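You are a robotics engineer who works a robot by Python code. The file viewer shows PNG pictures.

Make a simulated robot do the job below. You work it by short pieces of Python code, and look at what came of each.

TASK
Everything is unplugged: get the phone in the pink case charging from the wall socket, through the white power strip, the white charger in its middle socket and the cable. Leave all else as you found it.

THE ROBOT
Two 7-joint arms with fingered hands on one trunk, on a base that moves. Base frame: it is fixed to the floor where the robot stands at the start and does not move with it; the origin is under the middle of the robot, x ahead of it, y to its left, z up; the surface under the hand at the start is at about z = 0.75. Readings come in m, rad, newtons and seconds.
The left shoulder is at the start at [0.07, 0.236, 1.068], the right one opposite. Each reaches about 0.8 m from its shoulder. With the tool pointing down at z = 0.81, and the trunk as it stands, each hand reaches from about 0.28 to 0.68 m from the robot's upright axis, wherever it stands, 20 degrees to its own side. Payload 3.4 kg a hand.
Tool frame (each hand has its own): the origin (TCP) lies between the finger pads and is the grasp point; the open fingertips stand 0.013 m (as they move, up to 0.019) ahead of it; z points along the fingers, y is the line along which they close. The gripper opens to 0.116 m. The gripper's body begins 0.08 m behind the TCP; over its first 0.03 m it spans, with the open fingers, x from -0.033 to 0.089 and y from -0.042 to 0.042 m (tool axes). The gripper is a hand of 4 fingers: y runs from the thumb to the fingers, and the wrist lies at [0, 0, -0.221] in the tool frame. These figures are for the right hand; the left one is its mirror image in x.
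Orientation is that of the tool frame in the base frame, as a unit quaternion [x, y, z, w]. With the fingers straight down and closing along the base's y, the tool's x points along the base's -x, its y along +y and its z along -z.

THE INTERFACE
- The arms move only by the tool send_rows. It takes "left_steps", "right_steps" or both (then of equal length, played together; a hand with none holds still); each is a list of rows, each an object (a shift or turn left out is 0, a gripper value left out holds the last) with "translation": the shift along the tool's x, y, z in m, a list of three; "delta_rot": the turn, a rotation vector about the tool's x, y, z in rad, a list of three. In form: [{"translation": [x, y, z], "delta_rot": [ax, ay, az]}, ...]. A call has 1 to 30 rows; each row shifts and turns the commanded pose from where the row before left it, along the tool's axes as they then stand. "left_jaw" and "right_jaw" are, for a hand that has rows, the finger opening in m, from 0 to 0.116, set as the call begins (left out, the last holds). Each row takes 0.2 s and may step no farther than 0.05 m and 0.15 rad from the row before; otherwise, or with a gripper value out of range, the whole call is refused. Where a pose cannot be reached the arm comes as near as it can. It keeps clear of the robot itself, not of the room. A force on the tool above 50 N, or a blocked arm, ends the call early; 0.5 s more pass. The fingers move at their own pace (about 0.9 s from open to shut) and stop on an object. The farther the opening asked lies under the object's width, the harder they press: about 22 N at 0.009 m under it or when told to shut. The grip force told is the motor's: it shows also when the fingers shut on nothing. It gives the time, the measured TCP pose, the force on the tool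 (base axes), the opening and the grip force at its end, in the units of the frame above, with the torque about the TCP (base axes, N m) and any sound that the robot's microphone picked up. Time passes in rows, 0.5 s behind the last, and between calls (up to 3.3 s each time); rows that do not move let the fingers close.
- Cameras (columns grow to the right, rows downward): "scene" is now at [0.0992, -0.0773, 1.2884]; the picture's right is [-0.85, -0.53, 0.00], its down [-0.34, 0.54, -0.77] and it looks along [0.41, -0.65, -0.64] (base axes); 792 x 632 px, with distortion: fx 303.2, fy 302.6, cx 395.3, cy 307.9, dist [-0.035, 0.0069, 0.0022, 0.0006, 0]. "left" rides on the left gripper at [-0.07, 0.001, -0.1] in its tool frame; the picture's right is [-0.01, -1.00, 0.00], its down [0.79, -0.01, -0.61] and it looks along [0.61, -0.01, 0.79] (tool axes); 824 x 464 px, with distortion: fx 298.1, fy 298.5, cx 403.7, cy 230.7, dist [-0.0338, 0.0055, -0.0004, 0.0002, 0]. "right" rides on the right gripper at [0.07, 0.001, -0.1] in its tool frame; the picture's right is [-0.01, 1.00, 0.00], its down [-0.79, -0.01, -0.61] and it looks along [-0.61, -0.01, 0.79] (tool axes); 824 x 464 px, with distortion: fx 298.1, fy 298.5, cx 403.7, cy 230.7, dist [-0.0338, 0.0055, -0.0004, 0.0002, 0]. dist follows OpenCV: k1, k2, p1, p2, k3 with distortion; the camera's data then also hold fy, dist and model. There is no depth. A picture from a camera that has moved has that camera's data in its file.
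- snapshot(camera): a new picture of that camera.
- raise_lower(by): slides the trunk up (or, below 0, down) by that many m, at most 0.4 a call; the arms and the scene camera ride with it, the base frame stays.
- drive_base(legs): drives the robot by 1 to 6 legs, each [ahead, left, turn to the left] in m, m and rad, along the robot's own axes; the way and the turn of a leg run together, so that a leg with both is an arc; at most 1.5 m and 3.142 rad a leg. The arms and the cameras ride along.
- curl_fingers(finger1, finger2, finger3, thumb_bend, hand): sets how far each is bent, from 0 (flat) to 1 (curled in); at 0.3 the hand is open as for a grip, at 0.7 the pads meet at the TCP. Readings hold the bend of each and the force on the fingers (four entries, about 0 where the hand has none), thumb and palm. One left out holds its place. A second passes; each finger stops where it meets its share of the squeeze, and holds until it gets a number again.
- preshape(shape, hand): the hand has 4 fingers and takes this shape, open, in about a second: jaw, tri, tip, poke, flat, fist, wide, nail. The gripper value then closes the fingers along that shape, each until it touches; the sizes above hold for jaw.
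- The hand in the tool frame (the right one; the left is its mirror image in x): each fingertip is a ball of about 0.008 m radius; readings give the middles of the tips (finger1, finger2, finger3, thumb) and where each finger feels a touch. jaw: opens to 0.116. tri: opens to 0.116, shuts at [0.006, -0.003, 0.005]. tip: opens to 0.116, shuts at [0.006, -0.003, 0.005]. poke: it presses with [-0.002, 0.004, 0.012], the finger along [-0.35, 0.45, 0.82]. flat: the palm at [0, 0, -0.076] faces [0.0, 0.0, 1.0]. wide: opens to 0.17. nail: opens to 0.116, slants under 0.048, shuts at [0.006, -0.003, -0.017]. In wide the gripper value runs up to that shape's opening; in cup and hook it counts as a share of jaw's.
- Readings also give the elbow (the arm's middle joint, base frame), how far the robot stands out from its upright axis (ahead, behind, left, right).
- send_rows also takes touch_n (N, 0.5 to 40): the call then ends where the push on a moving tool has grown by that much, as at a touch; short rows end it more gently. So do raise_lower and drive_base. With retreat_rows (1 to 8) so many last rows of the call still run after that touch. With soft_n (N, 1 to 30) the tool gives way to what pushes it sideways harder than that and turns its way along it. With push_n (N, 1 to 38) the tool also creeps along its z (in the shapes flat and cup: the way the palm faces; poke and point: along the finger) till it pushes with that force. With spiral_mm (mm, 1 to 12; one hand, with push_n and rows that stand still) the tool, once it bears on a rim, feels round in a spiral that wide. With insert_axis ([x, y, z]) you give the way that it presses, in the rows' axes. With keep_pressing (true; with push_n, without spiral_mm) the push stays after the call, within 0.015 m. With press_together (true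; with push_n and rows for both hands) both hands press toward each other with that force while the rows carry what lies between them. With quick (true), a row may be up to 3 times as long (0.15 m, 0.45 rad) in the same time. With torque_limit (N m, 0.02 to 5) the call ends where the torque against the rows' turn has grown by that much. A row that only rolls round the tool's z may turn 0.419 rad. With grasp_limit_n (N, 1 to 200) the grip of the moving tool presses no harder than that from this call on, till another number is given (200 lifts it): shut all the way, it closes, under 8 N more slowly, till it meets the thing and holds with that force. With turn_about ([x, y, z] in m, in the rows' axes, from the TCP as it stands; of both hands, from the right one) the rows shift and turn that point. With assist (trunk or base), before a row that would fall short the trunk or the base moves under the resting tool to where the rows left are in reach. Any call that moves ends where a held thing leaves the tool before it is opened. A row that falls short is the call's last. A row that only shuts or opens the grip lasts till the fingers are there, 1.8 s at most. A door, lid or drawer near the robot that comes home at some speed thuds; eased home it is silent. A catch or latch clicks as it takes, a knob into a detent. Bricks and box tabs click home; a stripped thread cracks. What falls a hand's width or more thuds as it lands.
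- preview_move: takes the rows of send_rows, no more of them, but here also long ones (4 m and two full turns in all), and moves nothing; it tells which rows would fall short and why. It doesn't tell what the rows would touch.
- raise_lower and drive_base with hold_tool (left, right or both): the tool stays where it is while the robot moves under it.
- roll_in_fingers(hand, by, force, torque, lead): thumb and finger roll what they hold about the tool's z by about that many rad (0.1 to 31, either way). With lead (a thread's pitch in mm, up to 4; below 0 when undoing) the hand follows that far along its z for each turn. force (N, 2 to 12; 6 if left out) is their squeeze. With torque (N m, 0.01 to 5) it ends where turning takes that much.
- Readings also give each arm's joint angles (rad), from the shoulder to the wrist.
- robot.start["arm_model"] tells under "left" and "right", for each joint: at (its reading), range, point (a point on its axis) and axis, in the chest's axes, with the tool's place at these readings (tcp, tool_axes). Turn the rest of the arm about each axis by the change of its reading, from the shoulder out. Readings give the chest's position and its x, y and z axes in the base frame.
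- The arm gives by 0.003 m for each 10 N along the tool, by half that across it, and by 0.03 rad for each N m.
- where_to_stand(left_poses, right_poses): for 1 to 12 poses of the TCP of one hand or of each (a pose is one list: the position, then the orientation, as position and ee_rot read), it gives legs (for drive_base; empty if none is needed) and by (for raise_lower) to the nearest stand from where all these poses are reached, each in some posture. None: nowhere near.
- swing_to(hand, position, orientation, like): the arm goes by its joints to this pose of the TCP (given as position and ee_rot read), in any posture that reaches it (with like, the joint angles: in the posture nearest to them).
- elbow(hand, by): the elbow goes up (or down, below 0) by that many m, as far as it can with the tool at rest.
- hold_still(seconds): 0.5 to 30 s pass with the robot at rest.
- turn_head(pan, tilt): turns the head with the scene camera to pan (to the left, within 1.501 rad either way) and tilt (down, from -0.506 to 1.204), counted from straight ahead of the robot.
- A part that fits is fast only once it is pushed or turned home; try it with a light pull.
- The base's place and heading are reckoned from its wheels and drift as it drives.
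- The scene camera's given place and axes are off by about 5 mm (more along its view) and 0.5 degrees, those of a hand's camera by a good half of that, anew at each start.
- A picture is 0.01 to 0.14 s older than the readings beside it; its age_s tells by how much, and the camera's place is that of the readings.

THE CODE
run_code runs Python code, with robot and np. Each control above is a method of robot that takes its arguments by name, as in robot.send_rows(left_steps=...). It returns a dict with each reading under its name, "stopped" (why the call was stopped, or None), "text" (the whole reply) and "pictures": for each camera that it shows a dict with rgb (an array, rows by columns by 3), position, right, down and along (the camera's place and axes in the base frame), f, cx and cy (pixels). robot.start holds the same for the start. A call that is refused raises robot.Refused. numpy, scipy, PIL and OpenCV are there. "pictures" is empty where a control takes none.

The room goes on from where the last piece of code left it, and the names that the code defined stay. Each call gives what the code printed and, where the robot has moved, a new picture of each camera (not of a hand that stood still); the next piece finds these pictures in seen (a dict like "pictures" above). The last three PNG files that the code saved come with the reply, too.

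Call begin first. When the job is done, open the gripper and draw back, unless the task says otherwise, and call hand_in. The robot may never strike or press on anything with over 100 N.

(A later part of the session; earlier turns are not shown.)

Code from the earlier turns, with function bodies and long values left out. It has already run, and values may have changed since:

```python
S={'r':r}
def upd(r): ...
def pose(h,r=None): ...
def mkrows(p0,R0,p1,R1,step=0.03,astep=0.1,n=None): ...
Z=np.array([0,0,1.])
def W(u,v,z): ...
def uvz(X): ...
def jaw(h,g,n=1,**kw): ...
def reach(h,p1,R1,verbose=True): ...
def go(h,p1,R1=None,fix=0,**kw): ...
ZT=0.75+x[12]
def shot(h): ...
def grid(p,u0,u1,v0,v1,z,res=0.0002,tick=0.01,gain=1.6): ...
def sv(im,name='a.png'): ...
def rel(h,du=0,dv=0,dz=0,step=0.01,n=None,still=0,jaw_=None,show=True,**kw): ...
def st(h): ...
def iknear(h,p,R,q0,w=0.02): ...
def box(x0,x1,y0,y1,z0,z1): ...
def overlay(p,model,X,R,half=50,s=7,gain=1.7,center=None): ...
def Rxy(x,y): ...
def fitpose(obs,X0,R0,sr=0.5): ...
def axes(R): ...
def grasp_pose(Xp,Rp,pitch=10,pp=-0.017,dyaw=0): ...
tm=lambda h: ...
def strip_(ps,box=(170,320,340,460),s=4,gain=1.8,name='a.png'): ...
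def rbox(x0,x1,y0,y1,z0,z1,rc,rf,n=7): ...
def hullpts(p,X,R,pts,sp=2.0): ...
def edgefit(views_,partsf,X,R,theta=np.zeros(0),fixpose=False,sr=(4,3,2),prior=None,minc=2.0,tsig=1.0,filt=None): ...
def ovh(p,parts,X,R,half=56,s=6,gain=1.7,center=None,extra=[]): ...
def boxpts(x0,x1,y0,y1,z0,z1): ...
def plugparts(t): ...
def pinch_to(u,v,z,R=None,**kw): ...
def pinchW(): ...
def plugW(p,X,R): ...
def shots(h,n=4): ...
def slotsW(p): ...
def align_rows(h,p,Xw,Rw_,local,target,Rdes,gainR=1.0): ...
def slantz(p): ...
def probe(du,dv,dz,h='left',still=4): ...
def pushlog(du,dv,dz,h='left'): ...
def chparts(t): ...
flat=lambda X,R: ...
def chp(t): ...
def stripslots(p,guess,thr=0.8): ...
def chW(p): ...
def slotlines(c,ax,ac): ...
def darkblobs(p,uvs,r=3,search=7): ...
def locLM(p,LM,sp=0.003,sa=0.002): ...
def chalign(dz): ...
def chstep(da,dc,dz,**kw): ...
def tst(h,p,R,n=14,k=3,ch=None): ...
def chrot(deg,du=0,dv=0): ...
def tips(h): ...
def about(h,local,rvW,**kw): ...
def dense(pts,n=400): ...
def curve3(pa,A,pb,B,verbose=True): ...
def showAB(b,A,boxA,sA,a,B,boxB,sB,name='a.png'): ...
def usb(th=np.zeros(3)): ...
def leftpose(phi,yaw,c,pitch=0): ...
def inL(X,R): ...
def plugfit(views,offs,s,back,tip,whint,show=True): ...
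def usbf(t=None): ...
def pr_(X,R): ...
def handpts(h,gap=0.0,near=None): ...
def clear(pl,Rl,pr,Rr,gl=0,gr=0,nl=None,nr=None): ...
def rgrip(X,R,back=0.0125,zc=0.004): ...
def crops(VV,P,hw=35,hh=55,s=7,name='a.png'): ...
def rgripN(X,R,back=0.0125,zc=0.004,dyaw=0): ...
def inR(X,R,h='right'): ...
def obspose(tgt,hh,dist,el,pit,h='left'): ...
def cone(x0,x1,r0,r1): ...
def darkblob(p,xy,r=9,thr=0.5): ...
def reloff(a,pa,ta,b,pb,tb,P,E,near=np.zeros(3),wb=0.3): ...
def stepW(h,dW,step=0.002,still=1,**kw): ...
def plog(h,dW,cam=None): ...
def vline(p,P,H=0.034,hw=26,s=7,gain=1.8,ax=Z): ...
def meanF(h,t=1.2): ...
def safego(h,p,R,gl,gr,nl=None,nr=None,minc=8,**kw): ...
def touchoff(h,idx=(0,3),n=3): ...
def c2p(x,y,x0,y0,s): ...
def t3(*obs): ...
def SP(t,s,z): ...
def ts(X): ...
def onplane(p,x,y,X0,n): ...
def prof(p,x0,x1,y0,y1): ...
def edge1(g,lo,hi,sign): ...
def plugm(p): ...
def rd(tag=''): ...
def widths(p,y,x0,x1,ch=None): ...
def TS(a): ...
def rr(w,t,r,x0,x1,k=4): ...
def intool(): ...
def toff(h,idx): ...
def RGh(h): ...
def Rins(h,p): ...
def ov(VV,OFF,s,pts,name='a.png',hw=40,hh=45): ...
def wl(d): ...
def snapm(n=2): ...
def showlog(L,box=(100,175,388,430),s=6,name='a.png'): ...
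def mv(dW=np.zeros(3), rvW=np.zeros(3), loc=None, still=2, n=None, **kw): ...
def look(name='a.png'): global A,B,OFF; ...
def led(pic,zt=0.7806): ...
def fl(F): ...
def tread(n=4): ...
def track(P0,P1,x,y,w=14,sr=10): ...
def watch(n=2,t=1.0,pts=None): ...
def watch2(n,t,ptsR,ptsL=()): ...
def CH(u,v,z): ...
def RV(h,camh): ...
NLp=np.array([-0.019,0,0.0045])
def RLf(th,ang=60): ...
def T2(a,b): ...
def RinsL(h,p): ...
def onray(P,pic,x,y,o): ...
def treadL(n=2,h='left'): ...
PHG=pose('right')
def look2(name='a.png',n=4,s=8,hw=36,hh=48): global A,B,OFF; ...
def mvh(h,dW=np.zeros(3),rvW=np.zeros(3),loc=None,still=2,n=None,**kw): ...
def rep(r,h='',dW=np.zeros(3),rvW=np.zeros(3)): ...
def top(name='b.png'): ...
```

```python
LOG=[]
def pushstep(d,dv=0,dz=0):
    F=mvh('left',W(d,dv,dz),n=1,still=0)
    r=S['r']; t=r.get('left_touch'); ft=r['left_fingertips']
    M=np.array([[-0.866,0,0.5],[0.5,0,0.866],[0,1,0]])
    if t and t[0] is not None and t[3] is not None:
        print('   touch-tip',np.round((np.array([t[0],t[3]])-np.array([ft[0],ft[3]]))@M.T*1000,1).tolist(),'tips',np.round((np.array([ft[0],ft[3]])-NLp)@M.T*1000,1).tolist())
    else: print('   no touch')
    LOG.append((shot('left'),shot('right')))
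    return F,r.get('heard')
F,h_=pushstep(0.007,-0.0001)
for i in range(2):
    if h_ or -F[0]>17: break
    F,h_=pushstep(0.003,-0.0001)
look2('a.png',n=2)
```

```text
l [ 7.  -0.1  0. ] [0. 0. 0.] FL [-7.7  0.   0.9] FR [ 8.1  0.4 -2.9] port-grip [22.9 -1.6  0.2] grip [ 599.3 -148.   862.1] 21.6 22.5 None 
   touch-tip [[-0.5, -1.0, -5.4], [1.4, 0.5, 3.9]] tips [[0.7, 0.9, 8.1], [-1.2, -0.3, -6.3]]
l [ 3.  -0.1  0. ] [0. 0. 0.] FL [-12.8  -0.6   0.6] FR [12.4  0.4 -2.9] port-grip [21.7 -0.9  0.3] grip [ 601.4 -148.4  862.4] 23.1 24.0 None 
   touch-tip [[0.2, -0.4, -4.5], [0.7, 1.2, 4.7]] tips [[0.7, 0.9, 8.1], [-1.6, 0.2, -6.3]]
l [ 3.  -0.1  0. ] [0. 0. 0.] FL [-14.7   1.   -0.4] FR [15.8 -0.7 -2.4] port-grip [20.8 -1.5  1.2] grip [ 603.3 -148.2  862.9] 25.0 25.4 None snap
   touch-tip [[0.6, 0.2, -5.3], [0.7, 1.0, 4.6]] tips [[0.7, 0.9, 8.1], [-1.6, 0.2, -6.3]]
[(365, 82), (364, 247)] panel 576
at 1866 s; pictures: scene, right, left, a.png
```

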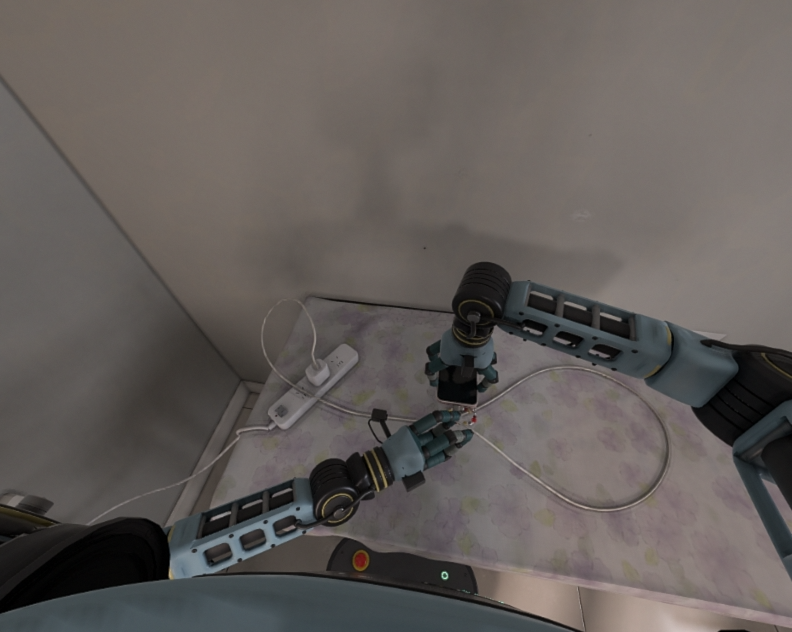

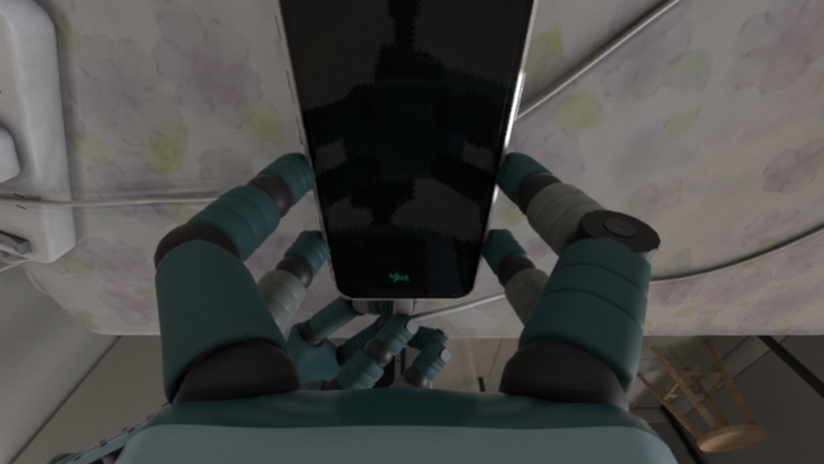

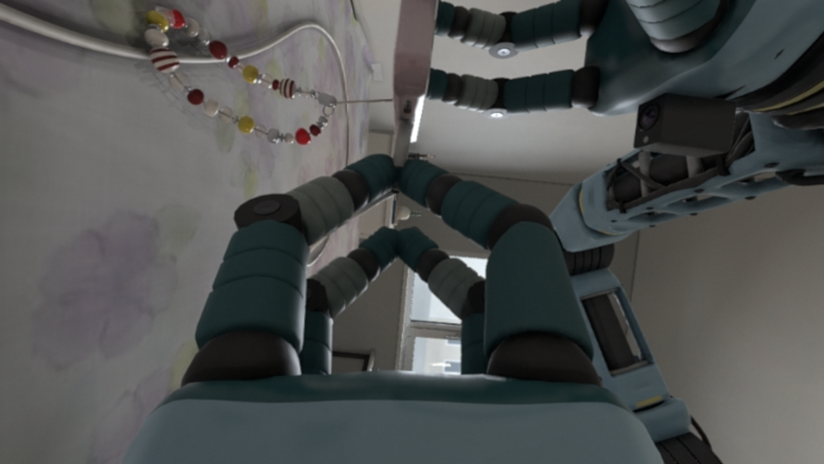

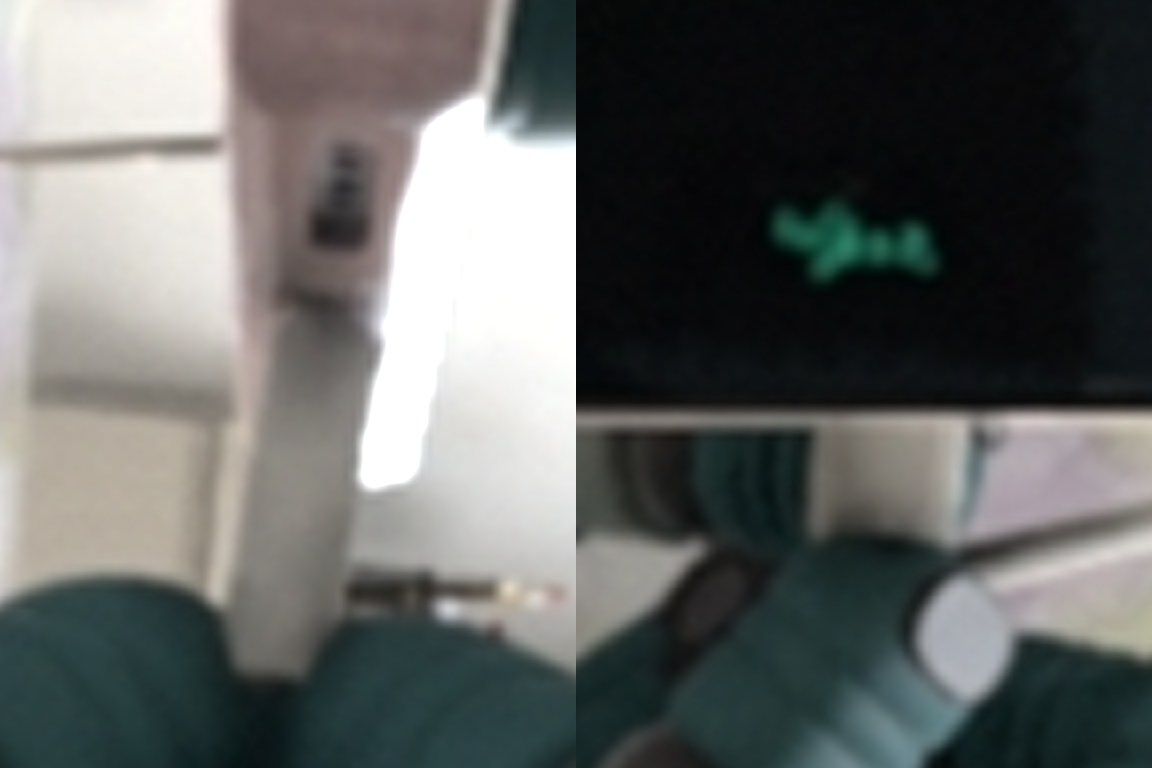

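```python
F=mvh('left',W(-0.006,0,0),n=2,still=2)
F=mvh('left',W(-0.005,0,0),n=2,still=2)
F=mvh('left',W(-0.001,0,0),n=1,still=3)
look2('a.png',n=3)
```

```text
l [-6. -0.  0.] [0. 0. 0.] FL [-6.9  0.4 -0.1] FR [ 7.1 -0.3 -2.2] port-grip [24.1 -1.9  0.4] grip [ 598.4 -148.6  863.9] 23.3 23.5 None 
l [-5. -0.  0.] [0. 0. 0.] FL [-0.9  0.3  0.1] FR [ 0.6 -0.4 -1.4] port-grip [22.3 -2.   0.2] grip [ 597.1 -147.9  863.9] 23.0 22.2 None 
l [-1. -0.  0.] [0. 0. 0.] FL [0.9 0.3 0.3] FR [-1.  -0.5 -2. ] port-grip [22.5 -1.1 -0.7] grip [ 596.6 -148.8  865. ] 22.7 21.9 None 
[(366, 80), (363, 251)] panel 576
at 1871 s; pictures: scene, right, left, a.png
```

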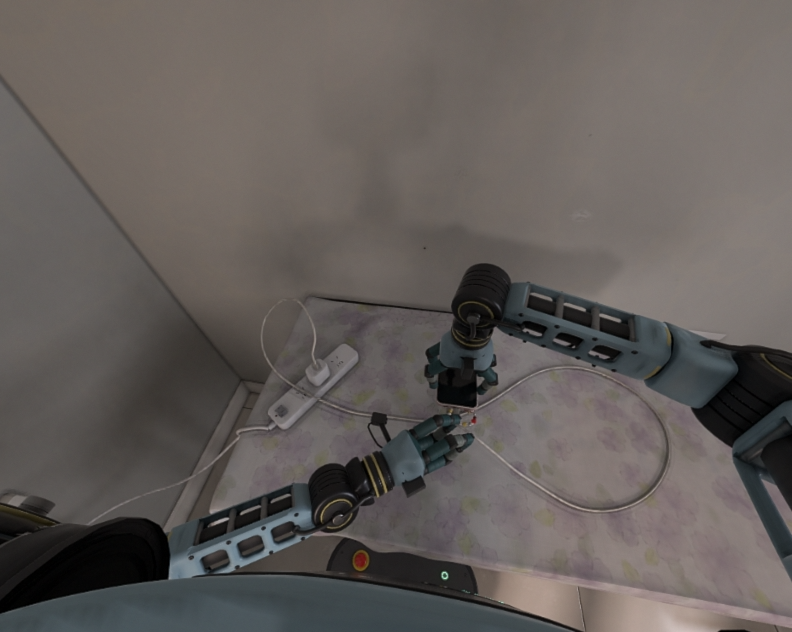

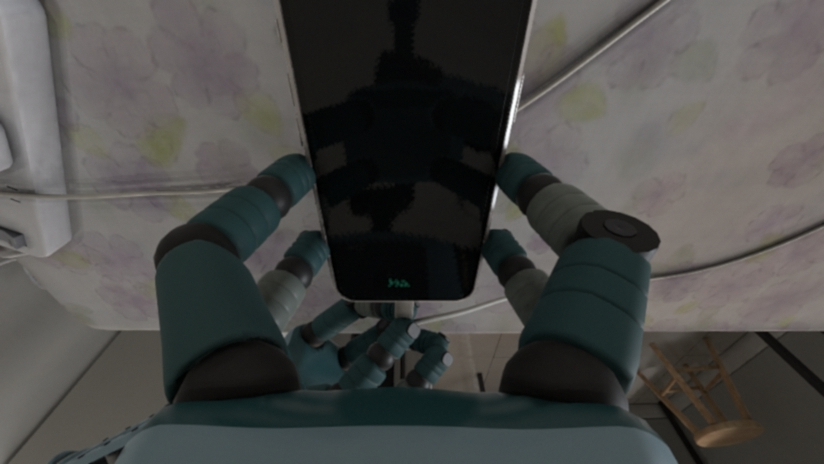

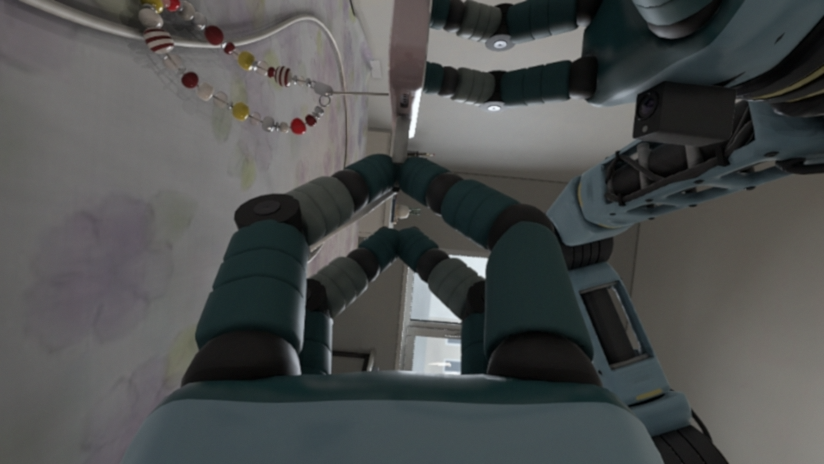

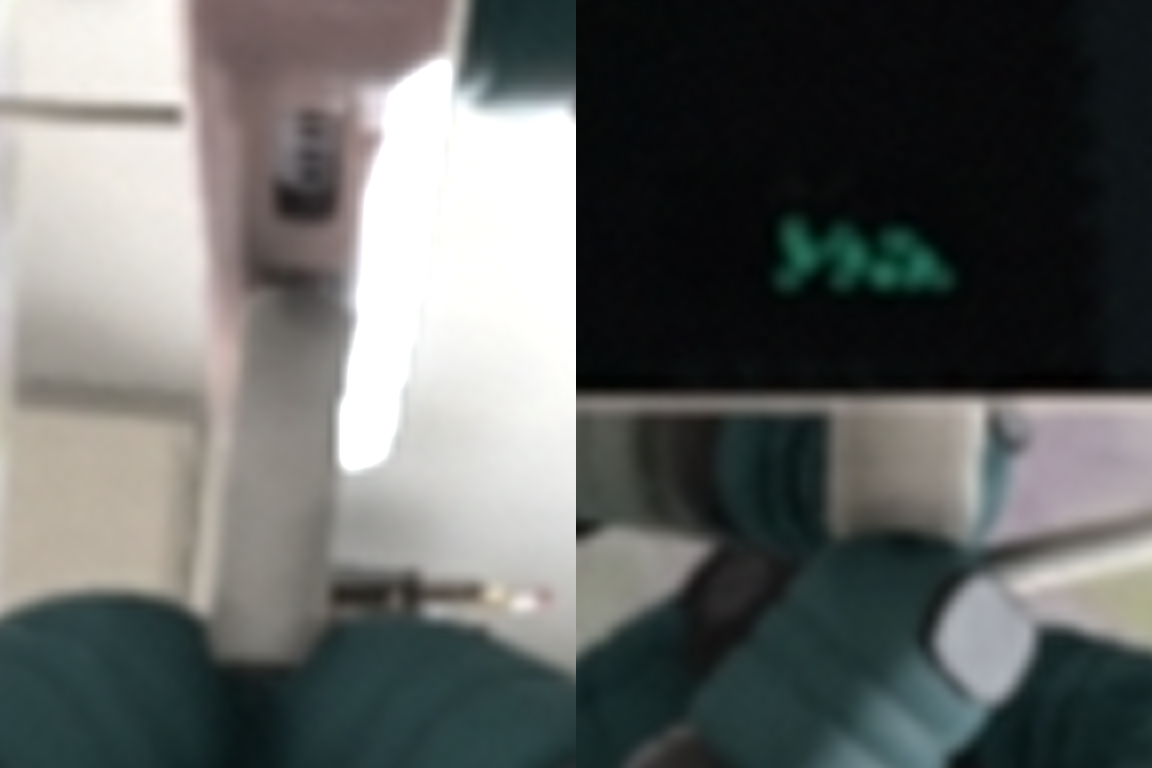

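```python
F=mvh('left',W(-0.0012,0,0),n=1,still=3)
look2('b.png',n=2)
F=mvh('left',W(0.002,0,0),n=1,still=3)
jaw('left',0.02,n=3)
jaw('left',0.05,n=3)
rep(S['r'])
look2('a.png',n=3)
```

```text
l [-1.2 -0.   0. ] [0. 0. 0.] FL [ 2.8 -0.2  0.2] FR [-3.2  0.1 -2.4] port-grip [24.9 -0.  -1.1] grip [ 595.1 -149.2  864.2] 22.3 21.9 None 
[(370, 81), (364, 251)] panel 576
l [2. 0. 0.] [0. 0. 0.] FL [0.6 0.  0.3] FR [-0.8 -0.2 -2.5] port-grip [21.6  1.4 -0.1] grip [ 597.7 -149.3  863. ] 22.4 22.4 None 
 [0. 0. 0.] [0. 0. 0.] FL [-0.2 -0.2 -0.1] FR [-0.2 -0.  -2.3] port-grip [21.9  1.3  0.2] grip [ 597.6 -149.2  862.9] 0.1 0.1 None 
[(366, 77), (364, 248)] panel 576
at 1877 s; pictures: scene, left, b.png, a.png
```

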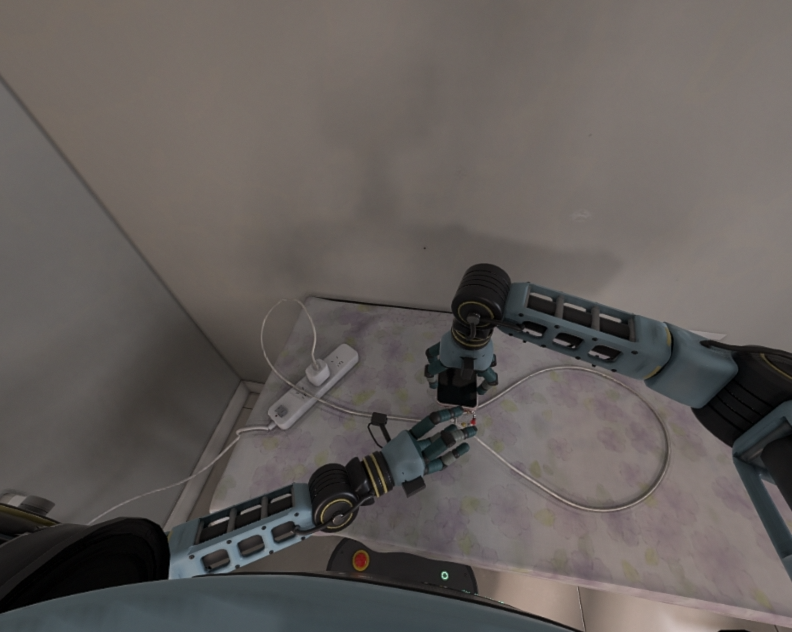

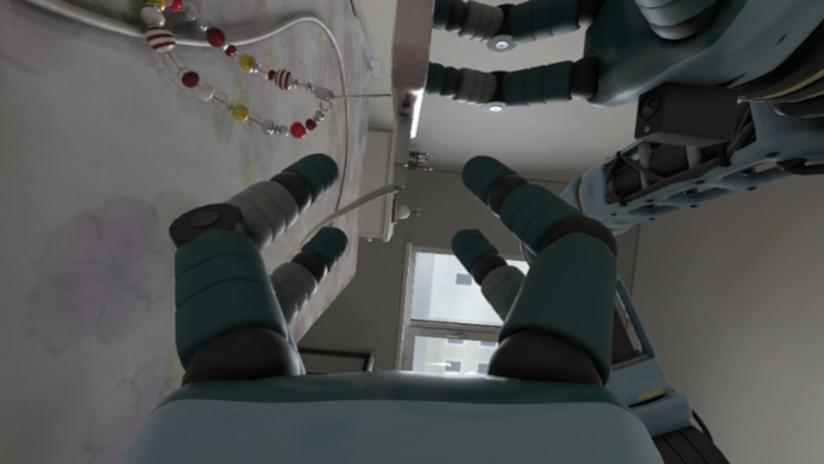

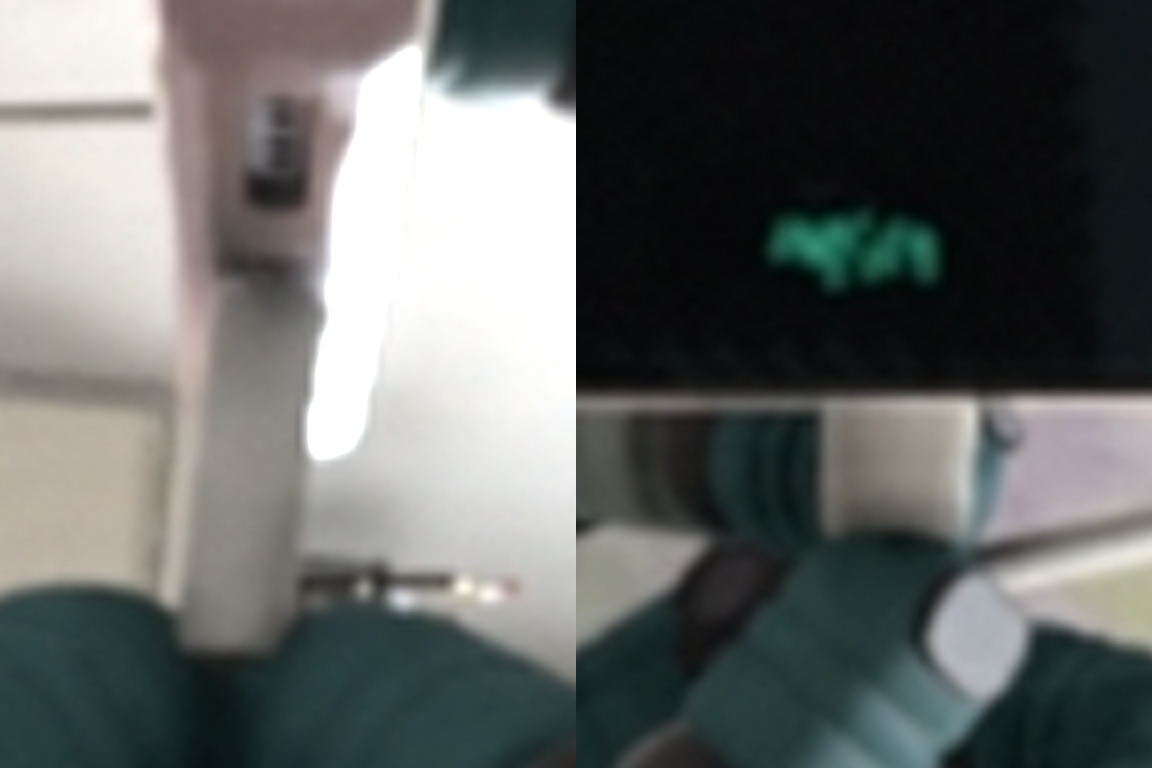

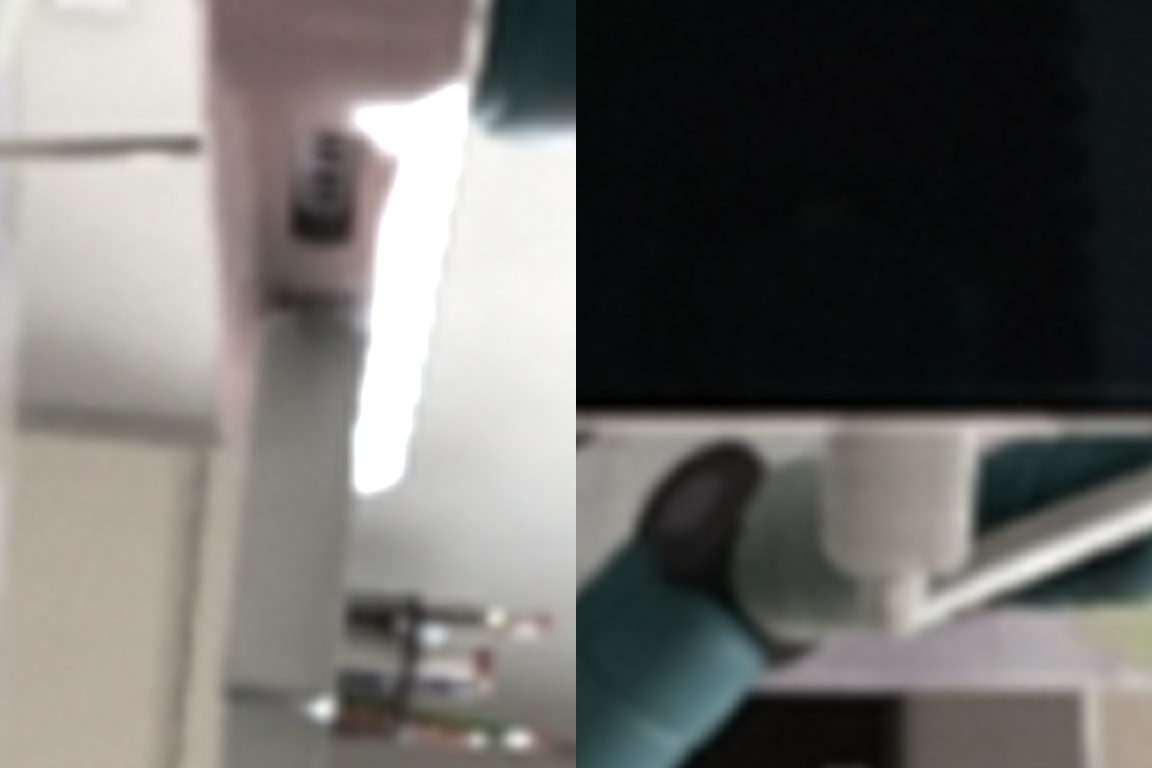

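```python
st('left'); st('right')
p,R=pose('left'); print(np.round(uvz(R.apply([0,0,1])),2), np.round(uvz(R.apply([1,0,0])),2))
pv=robot.preview_move(left_steps=mkrows(p,R,p+W(-0.03,0.07,0.0),R,step=0.01))
print(pv['text'][:600])
```

```text
left uvz=[ 579.4 -156.2  864.3] F=[-0.2 -0.2 -0.1] T=[-0.01 -0.01  0.03] gap=0.0496 gf=0.1 ff=[0.1, 0.1, 0.0, 0.1, 0.1, 0.0] stop=None
     stops so far : 1, the hardest at 53 N
right uvz=[ 674.2 -148.5  871.4] F=[-0.2 -0.  -2.3] T=[ 0.    0.02 -0.02] gap=0.0676 gf=19.1 ff=[19.7, 19.8, 18.8, 0.1, 20.5, 0.1] stop=None
     right_touch : [[0.0184, 0.0388, 0.0051], [-0.0188, 0.0387, 0.0058], [-0.0194, -0.0377, 0.0051], [0.0188, -0.0373, 0.004]]
     stops so far : 1, the hardest at 53 N
[ 0.56 -0.83 -0.04] [-0.82 -0.56  0.07]
every row is in reach
left fingertips at the last pose, as now bent (base frame): [[0.525, -0.223, 0.831], [0.489, -0.236, 0.833], [0.494, -0.237, 0.899], [0.53, -0.224, 0.897]]
at 1877 s; pictures: scene
```

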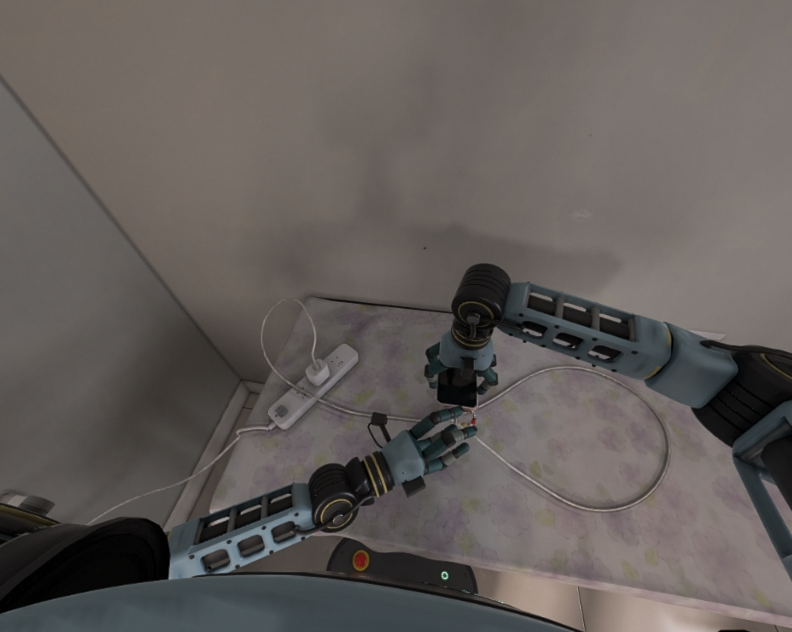

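```python
rel('left',-0.025,0.07,0.0,step=0.008)
p,R=pose('left')
pv=robot.preview_move(left_steps=mkrows(p,R,p+W(-0.0,0.04,0.07),R,step=0.012))
print(pv['text'][:400])
print(S['r']['left_elbow'], np.round(uvz(np.array(S['r']['left_elbow'])),3))
```

```text
left uvz=[551.5 -83.4 864.2] F=[-0.7  0.6 -0.1] T=[-0.02 -0.01  0.  ] gap=0.0496 gf=0.0 ff=[0.0, 0.1, 0.1, 0.1, 0.1, 0.1] stop=None
     stops so far : 1, the hardest at 53 N
every row is in reach
left fingertips at the last pose, as now bent (base frame): [[0.54, -0.186, 0.901], [0.504, -0.198, 0.903], [0.509, -0.199, 0.969], [0.544, -0.187, 0.967]]
[0.3758, 0.2584, 0.9937] [0.296 0.347 0.994]
at 1880 s; pictures: scene, left
```

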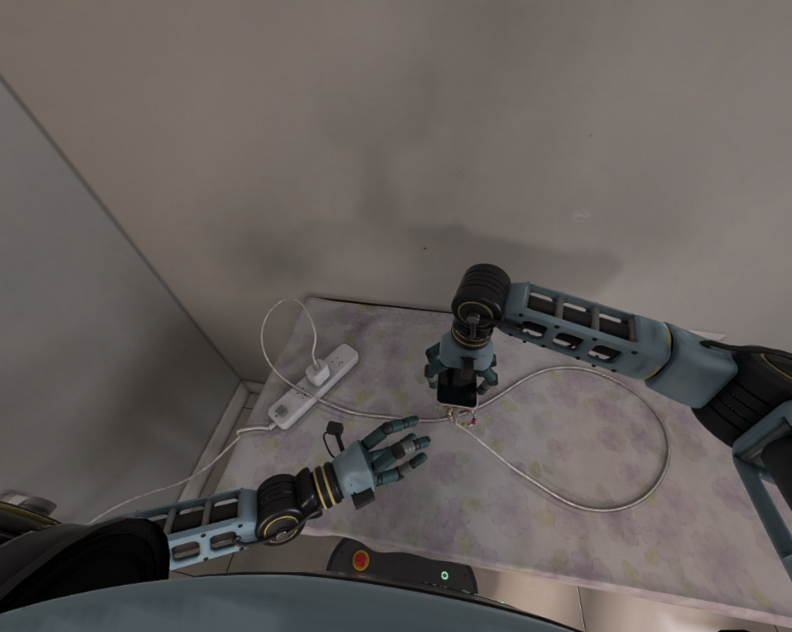

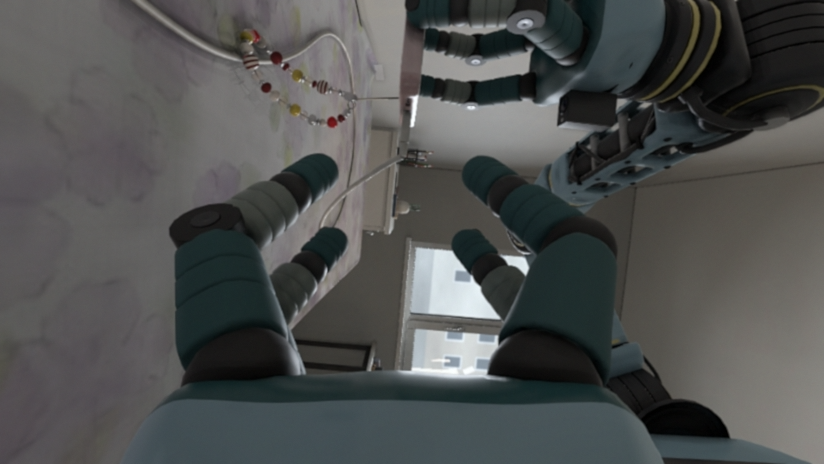

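```python
rel('left',0.0,0.03,0.05,step=0.012)
print(PHG, type(PHG))
```

```text
left uvz=[553.1 -55.8 914.7] F=[ 0.5 -0.8  0.1] T=[ 0.03 -0.    0.01] gap=0.0496 gf=0.1 ff=[0.1, 0.0, 0.0, 0.0, 0.0, 0.0] stop=None
     stops so far : 1, the hardest at 53 N
(array([ 0.7422, -0.2521,  0.7648]), Rotation.from_matrix(array([[ 0.9556, -0.2946, -0.0011],
                            [-0.2946, -0.9556,  0.0062],
                            [-0.0029, -0.0056, -1.    ]]))) <class 'tuple'>
at 1882 s; pictures: scene, left
```

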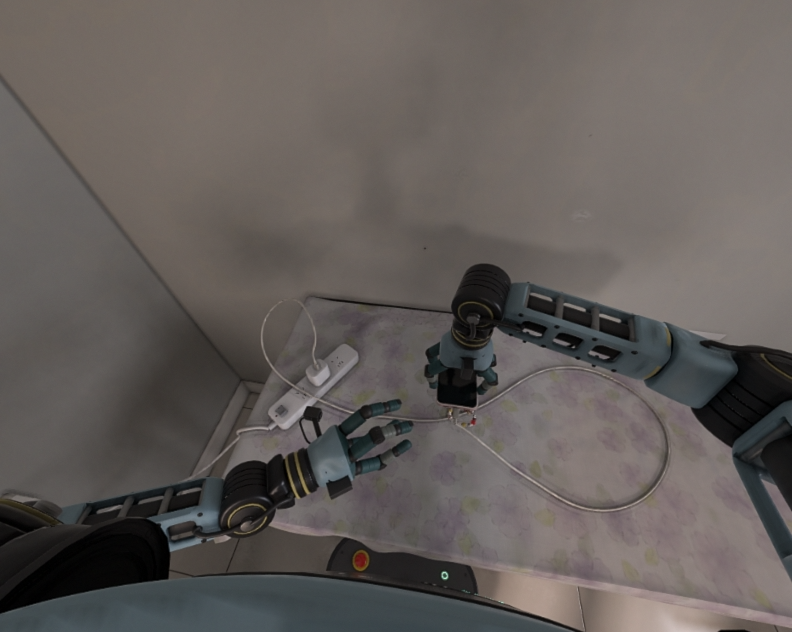

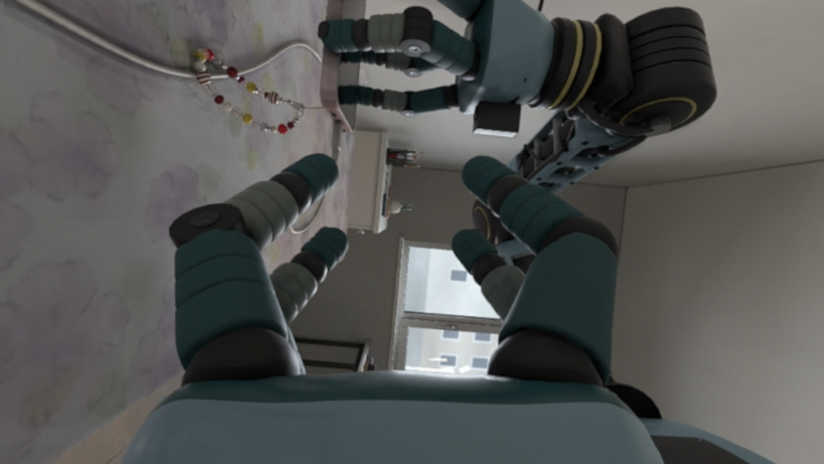

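```python
P0=robot.start['pictures']['scene']; P1=shots('scene',3)
g0=grid(P0,0.45,0.96,-0.65,0.30,ZT,res=0.0009,tick=0.05,gain=1.4); g1=grid(P1,0.45,0.96,-0.65,0.30,ZT,res=0.0009,tick=0.05,gain=1.4)
sv(np.vstack([g0,g1]),'a.png')
```

```text
at 1882 s; pictures: a.png
```

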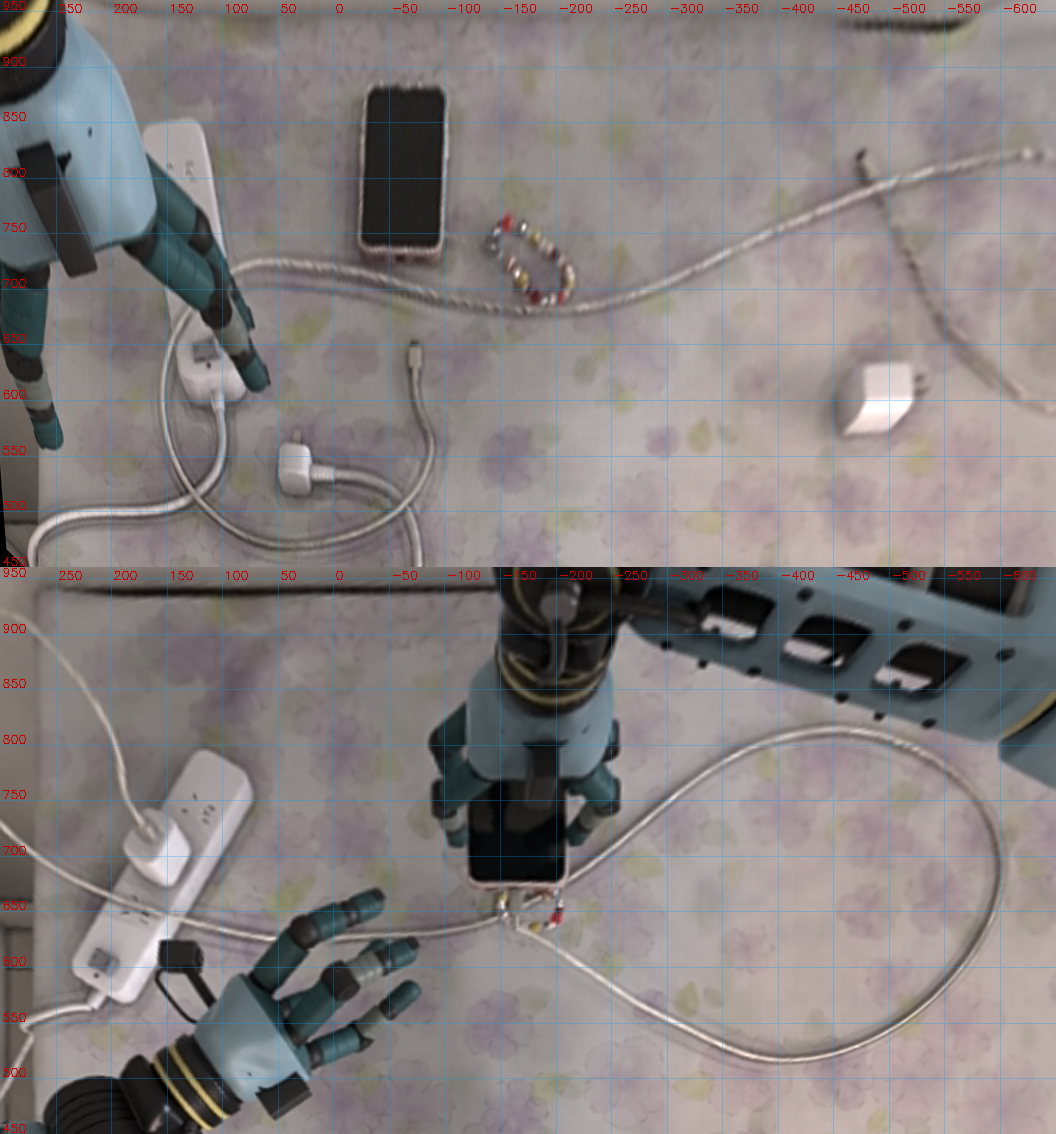

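```python
p,R=pose('right')
print(reach('right',W(0.745,-0.15,0.895),R), reach('right',PHG[0],PHG[1]))
rel('right',0,0,0.028,step=0.006)
rel('right',0.07,-0.005,0.0,step=0.006,still=4)
A=shots('left',2)
```

```text
True True
right uvz=[ 676.  -148.8  898.2] F=[-0.1 -0.7 -2.1] T=[0.01 0.04 0.01] gap=0.0676 gf=19.1 ff=[19.6, 19.8, 18.8, 0.0, 20.4, 0.0] stop=None
     right_touch : [[0.0193, 0.0393, 0.0045], [-0.0191, 0.0383, 0.0049], [-0.0189, -0.0376, 0.0043], [0.0192, -0.0375, 0.0049]]
     stops so far : 1, the hardest at 53 N
right uvz=[ 745.  -153.4  901.1] F=[ 0.2  0.2 -2.3] T=[0.01 0.05 0.04] gap=0.0676 gf=19.5 ff=[19.6, 19.8, 18.7, 0.0, 20.5, 0.0] stop=None
     right_touch : [[0.019, 0.0378, 0.0046], [-0.0188, 0.0381, 0.0053], [-0.0187, -0.037, 0.0055], [0.0181, -0.0371, 0.0046]]
     stops so far : 1, the hardest at 53 N
at 1887 s; pictures: scene, right
```

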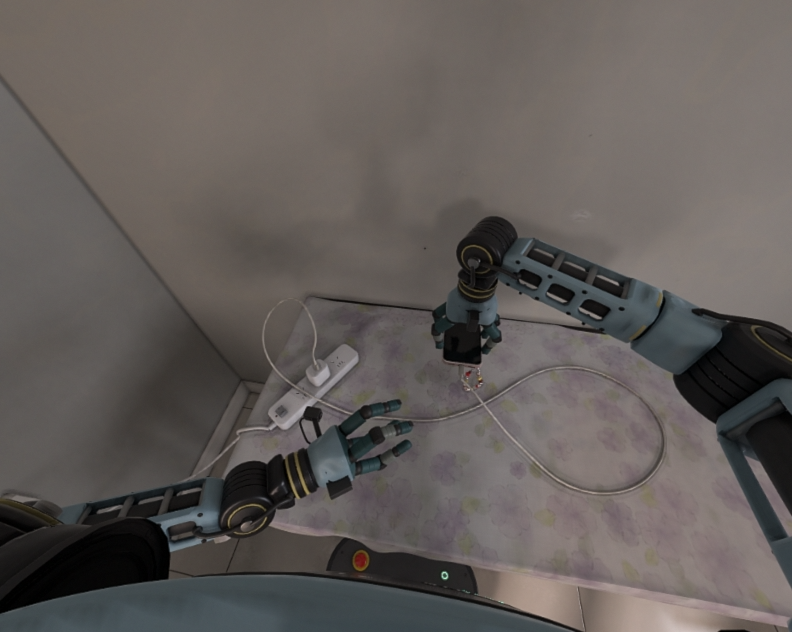

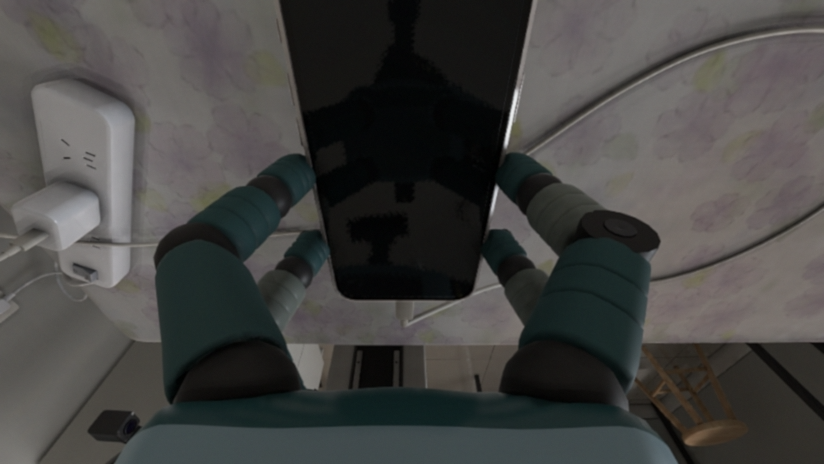

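```python
go('right',W(0.755,-0.148,0.865),step=0.006); st('right')
go('right',W(0.768,-0.118,0.838),step=0.006)
go('right',W(0.778,-0.08,0.81),step=0.006)
go('right',PHG[0]+Z*0.02,PHG[1],step=0.006); st('right')
P1=shots('scene',3); sv(grid(P1,0.55,0.96,-0.35,0.30,ZT,res=0.0006,tick=0.05,gain=1.4))
```

```text
right at [ 0.7564 -0.1473  0.8632] err mm [ 1.4  0.7 -1.8] ang [0. 0. 0.] F [-0.2, -0.1, -2.6] stop None
right uvz=[ 756.4 -147.3  863.2] F=[-0.2 -0.1 -2.6] T=[-0.    0.05 -0.02] gap=0.0676 gf=19.0 ff=[19.6, 19.6, 18.8, 0.0, 20.5, 0.0] stop=None
     right_touch : [[0.0188, 0.0392, 0.005], [-0.0192, 0.0385, 0.0052], [-0.0193, -0.0374, 0.0049], [0.0186, -0.0373, 0.0039]]
     stops so far : 1, the hardest at 53 N
right at [ 0.7654 -0.1206  0.8374] err mm [-2.6 -2.6 -0.6] ang [0. 0. 0.] F [-0.4, -0.4, -2.4] stop None
right at [ 0.7794 -0.0783  0.81  ] err mm [1.4 1.7 0. ] ang [ 0.     0.    -0.002] F [-0.4, -1.1, -1.9] stop None
right at [ 0.7804 -0.0509  0.7848] err mm [-1.9 -0.8  0. ] ang [-0.004  0.001 -0.004] F [0.5, -0.2, -1.4] stop None
right uvz=[780.4 -50.9 784.8] F=[ 0.5 -0.1 -1.4] T=[0.02 0.05 0.02] gap=0.0676 gf=18.9 ff=[19.6, 19.8, 18.7, 0.0, 20.3, 0.1] stop=None
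     right_touch : [[0.0195, 0.0389, 0.0047], [-0.0185, 0.0376, 0.0046], [-0.0187, -0.0371, 0.0046], [0.0189, -0.0366, 0.0043]]
     stops so far : 1, the hardest at 53 N
at 1897 s; pictures: scene, right, a.png
```

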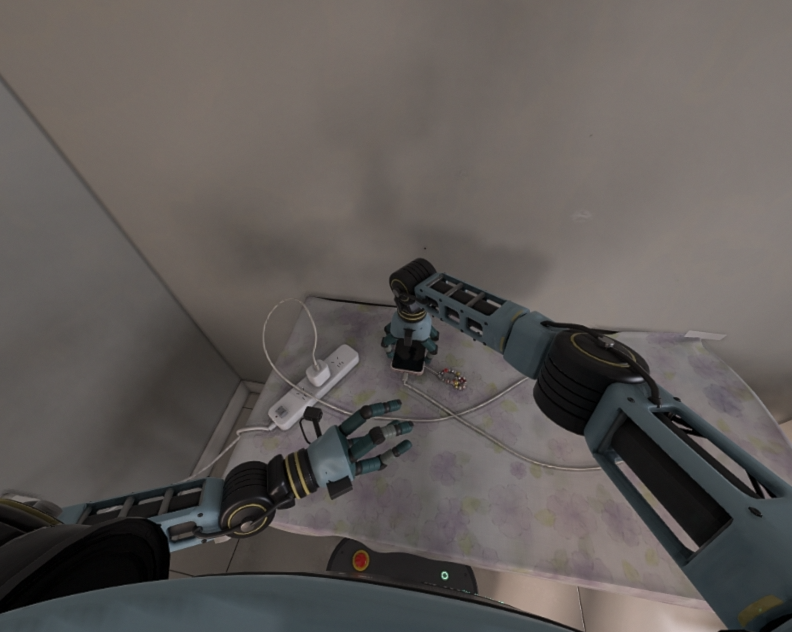

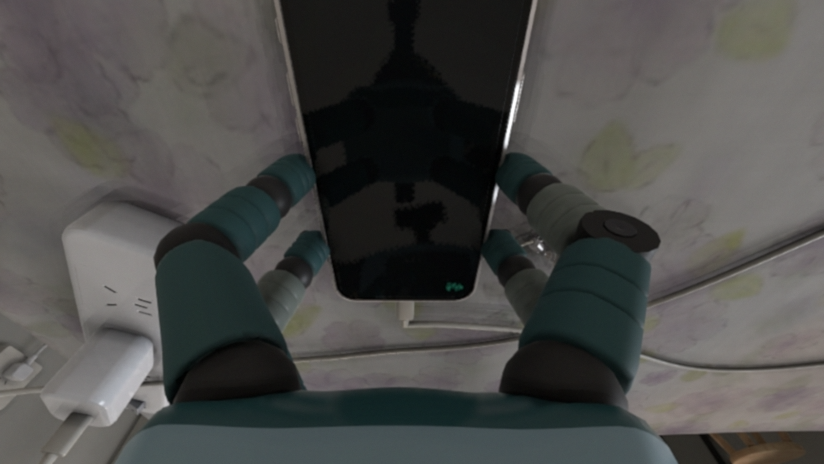

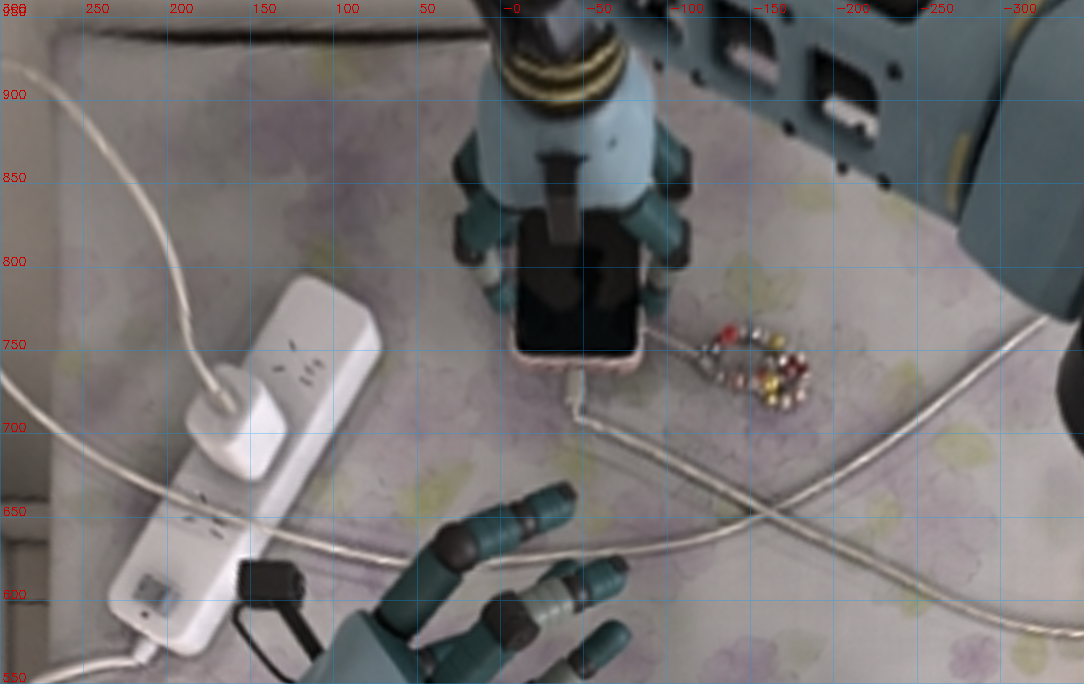

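```python
rel('right',0.001,0,-0.012,step=0.003,still=2)
r=rel('right',0,0,-0.011,step=0.001,touch_n=3.5)
r=upd(robot.hold_still(seconds=0.6)); st('right')
```

```text
right uvz=[783.2 -49.5 773. ] F=[-0.  -0.1 -1.8] T=[ 0.03  0.05 -0.02] gap=0.0676 gf=19.2 ff=[19.5, 19.6, 18.8, 0.0, 20.5, 0.1] stop=None
     right_touch : [[0.0202, 0.0388, 0.0047], [-0.0192, 0.0377, 0.0051], [-0.0188, -0.037, 0.0051], [0.0188, -0.0368, 0.0043]]
     stops so far : 1, the hardest at 53 N
right uvz=[783.3 -49.1 764.3] F=[ 0.1 -0.2 -0.4] T=[-0.05  0.04 -0.03] gap=0.0676 gf=19.4 ff=[19.8, 19.8, 18.7, 0.0, 20.3, 0.1] stop=stopped in row 12 (right hand): the force on the tool changed by as much as was asked; the commanded pose now lies on the row's line, as far along as the tool got
     right_touch : [[0.0184, 0.0383, 0.0057], [-0.0187, 0.0382, 0.0054], [-0.0197, -0.0377, 0.0041], [0.0191, -0.0372, 0.004]]
     stops so far : 1, the hardest at 53 N
     stopped in row 12 (right hand) : the force on the tool changed by as much as was asked; the commanded pose now lies on the row's line, as far along as the tool got
right uvz=[782.9 -50.7 763.2] F=[-0.   0.  -0.5] T=[-0.04 -0.01  0.03] gap=0.0676 gf=18.6 ff=[19.5, 19.6, 18.9, 0.0, 20.6, 0.0] stop=None
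     right_touch : [[0.0192, 0.0393, 0.005], [-0.0191, 0.0382, 0.0048], [-0.0185, -0.0367, 0.0047], [0.019, -0.0368, 0.0045]]
     stops so far : 1, the hardest at 53 N
at 1903 s; pictures: scene, right
```

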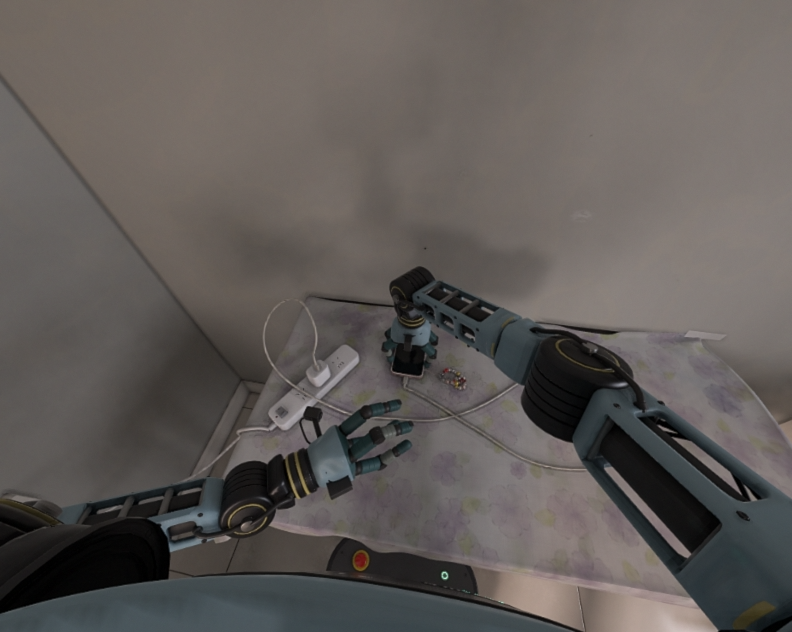

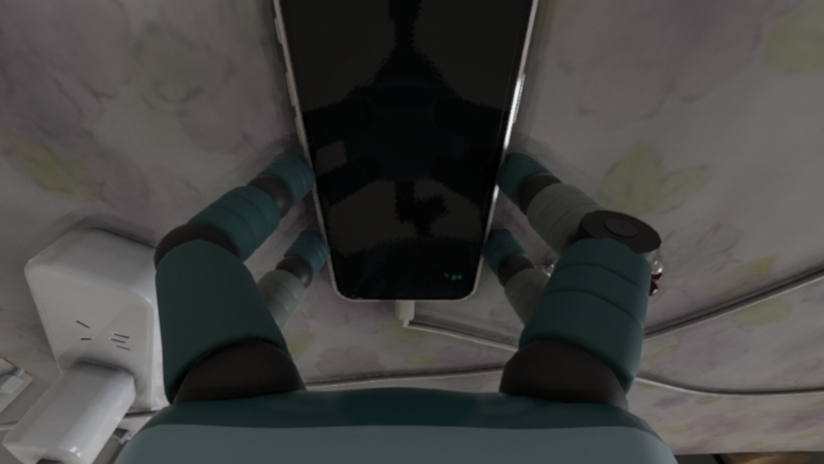

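```python
jaw('right',0.074,n=3); jaw('right',0.09,n=3); st('right')
rel('right',0,0,0.05,step=0.008,still=2)
B=shot('right')
LA,LB=watch2(3,3.0,[(410,270),(470,250),(150,300),(600,100)])
```

```text
right uvz=[782.8 -50.6 763.3] F=[-0.   0.1  0. ] T=[ 0.01 -0.01 -0.02] gap=0.0892 gf=0.1 ff=[0.1, 0.0, 0.0, 0.1, 0.0, 0.1] stop=None
     stops so far : 1, the hardest at 53 N
right uvz=[783.5 -50.2 815.3] F=[-0.7 -0.   0.7] T=[0.01 0.   0.  ] gap=0.0892 gf=0.0 ff=[0.1, 0.1, 0.0, 0.0, 0.0, 0.0] stop=None
     stops so far : 1, the hardest at 53 N
None R [[0.0, 0.0], [0.0, 0.2], [0.0, 0.2], [-0.5, 0.3]] L []
None R [[0.0, 0.0], [0.0, 0.2], [0.0, 0.2], [-0.2, 0.3]] L []
None R [[0.0, 0.0], [0.0, 0.2], [0.0, 0.2], [0.2, -0.2]] L []
at 1917 s; pictures: scene, right
```

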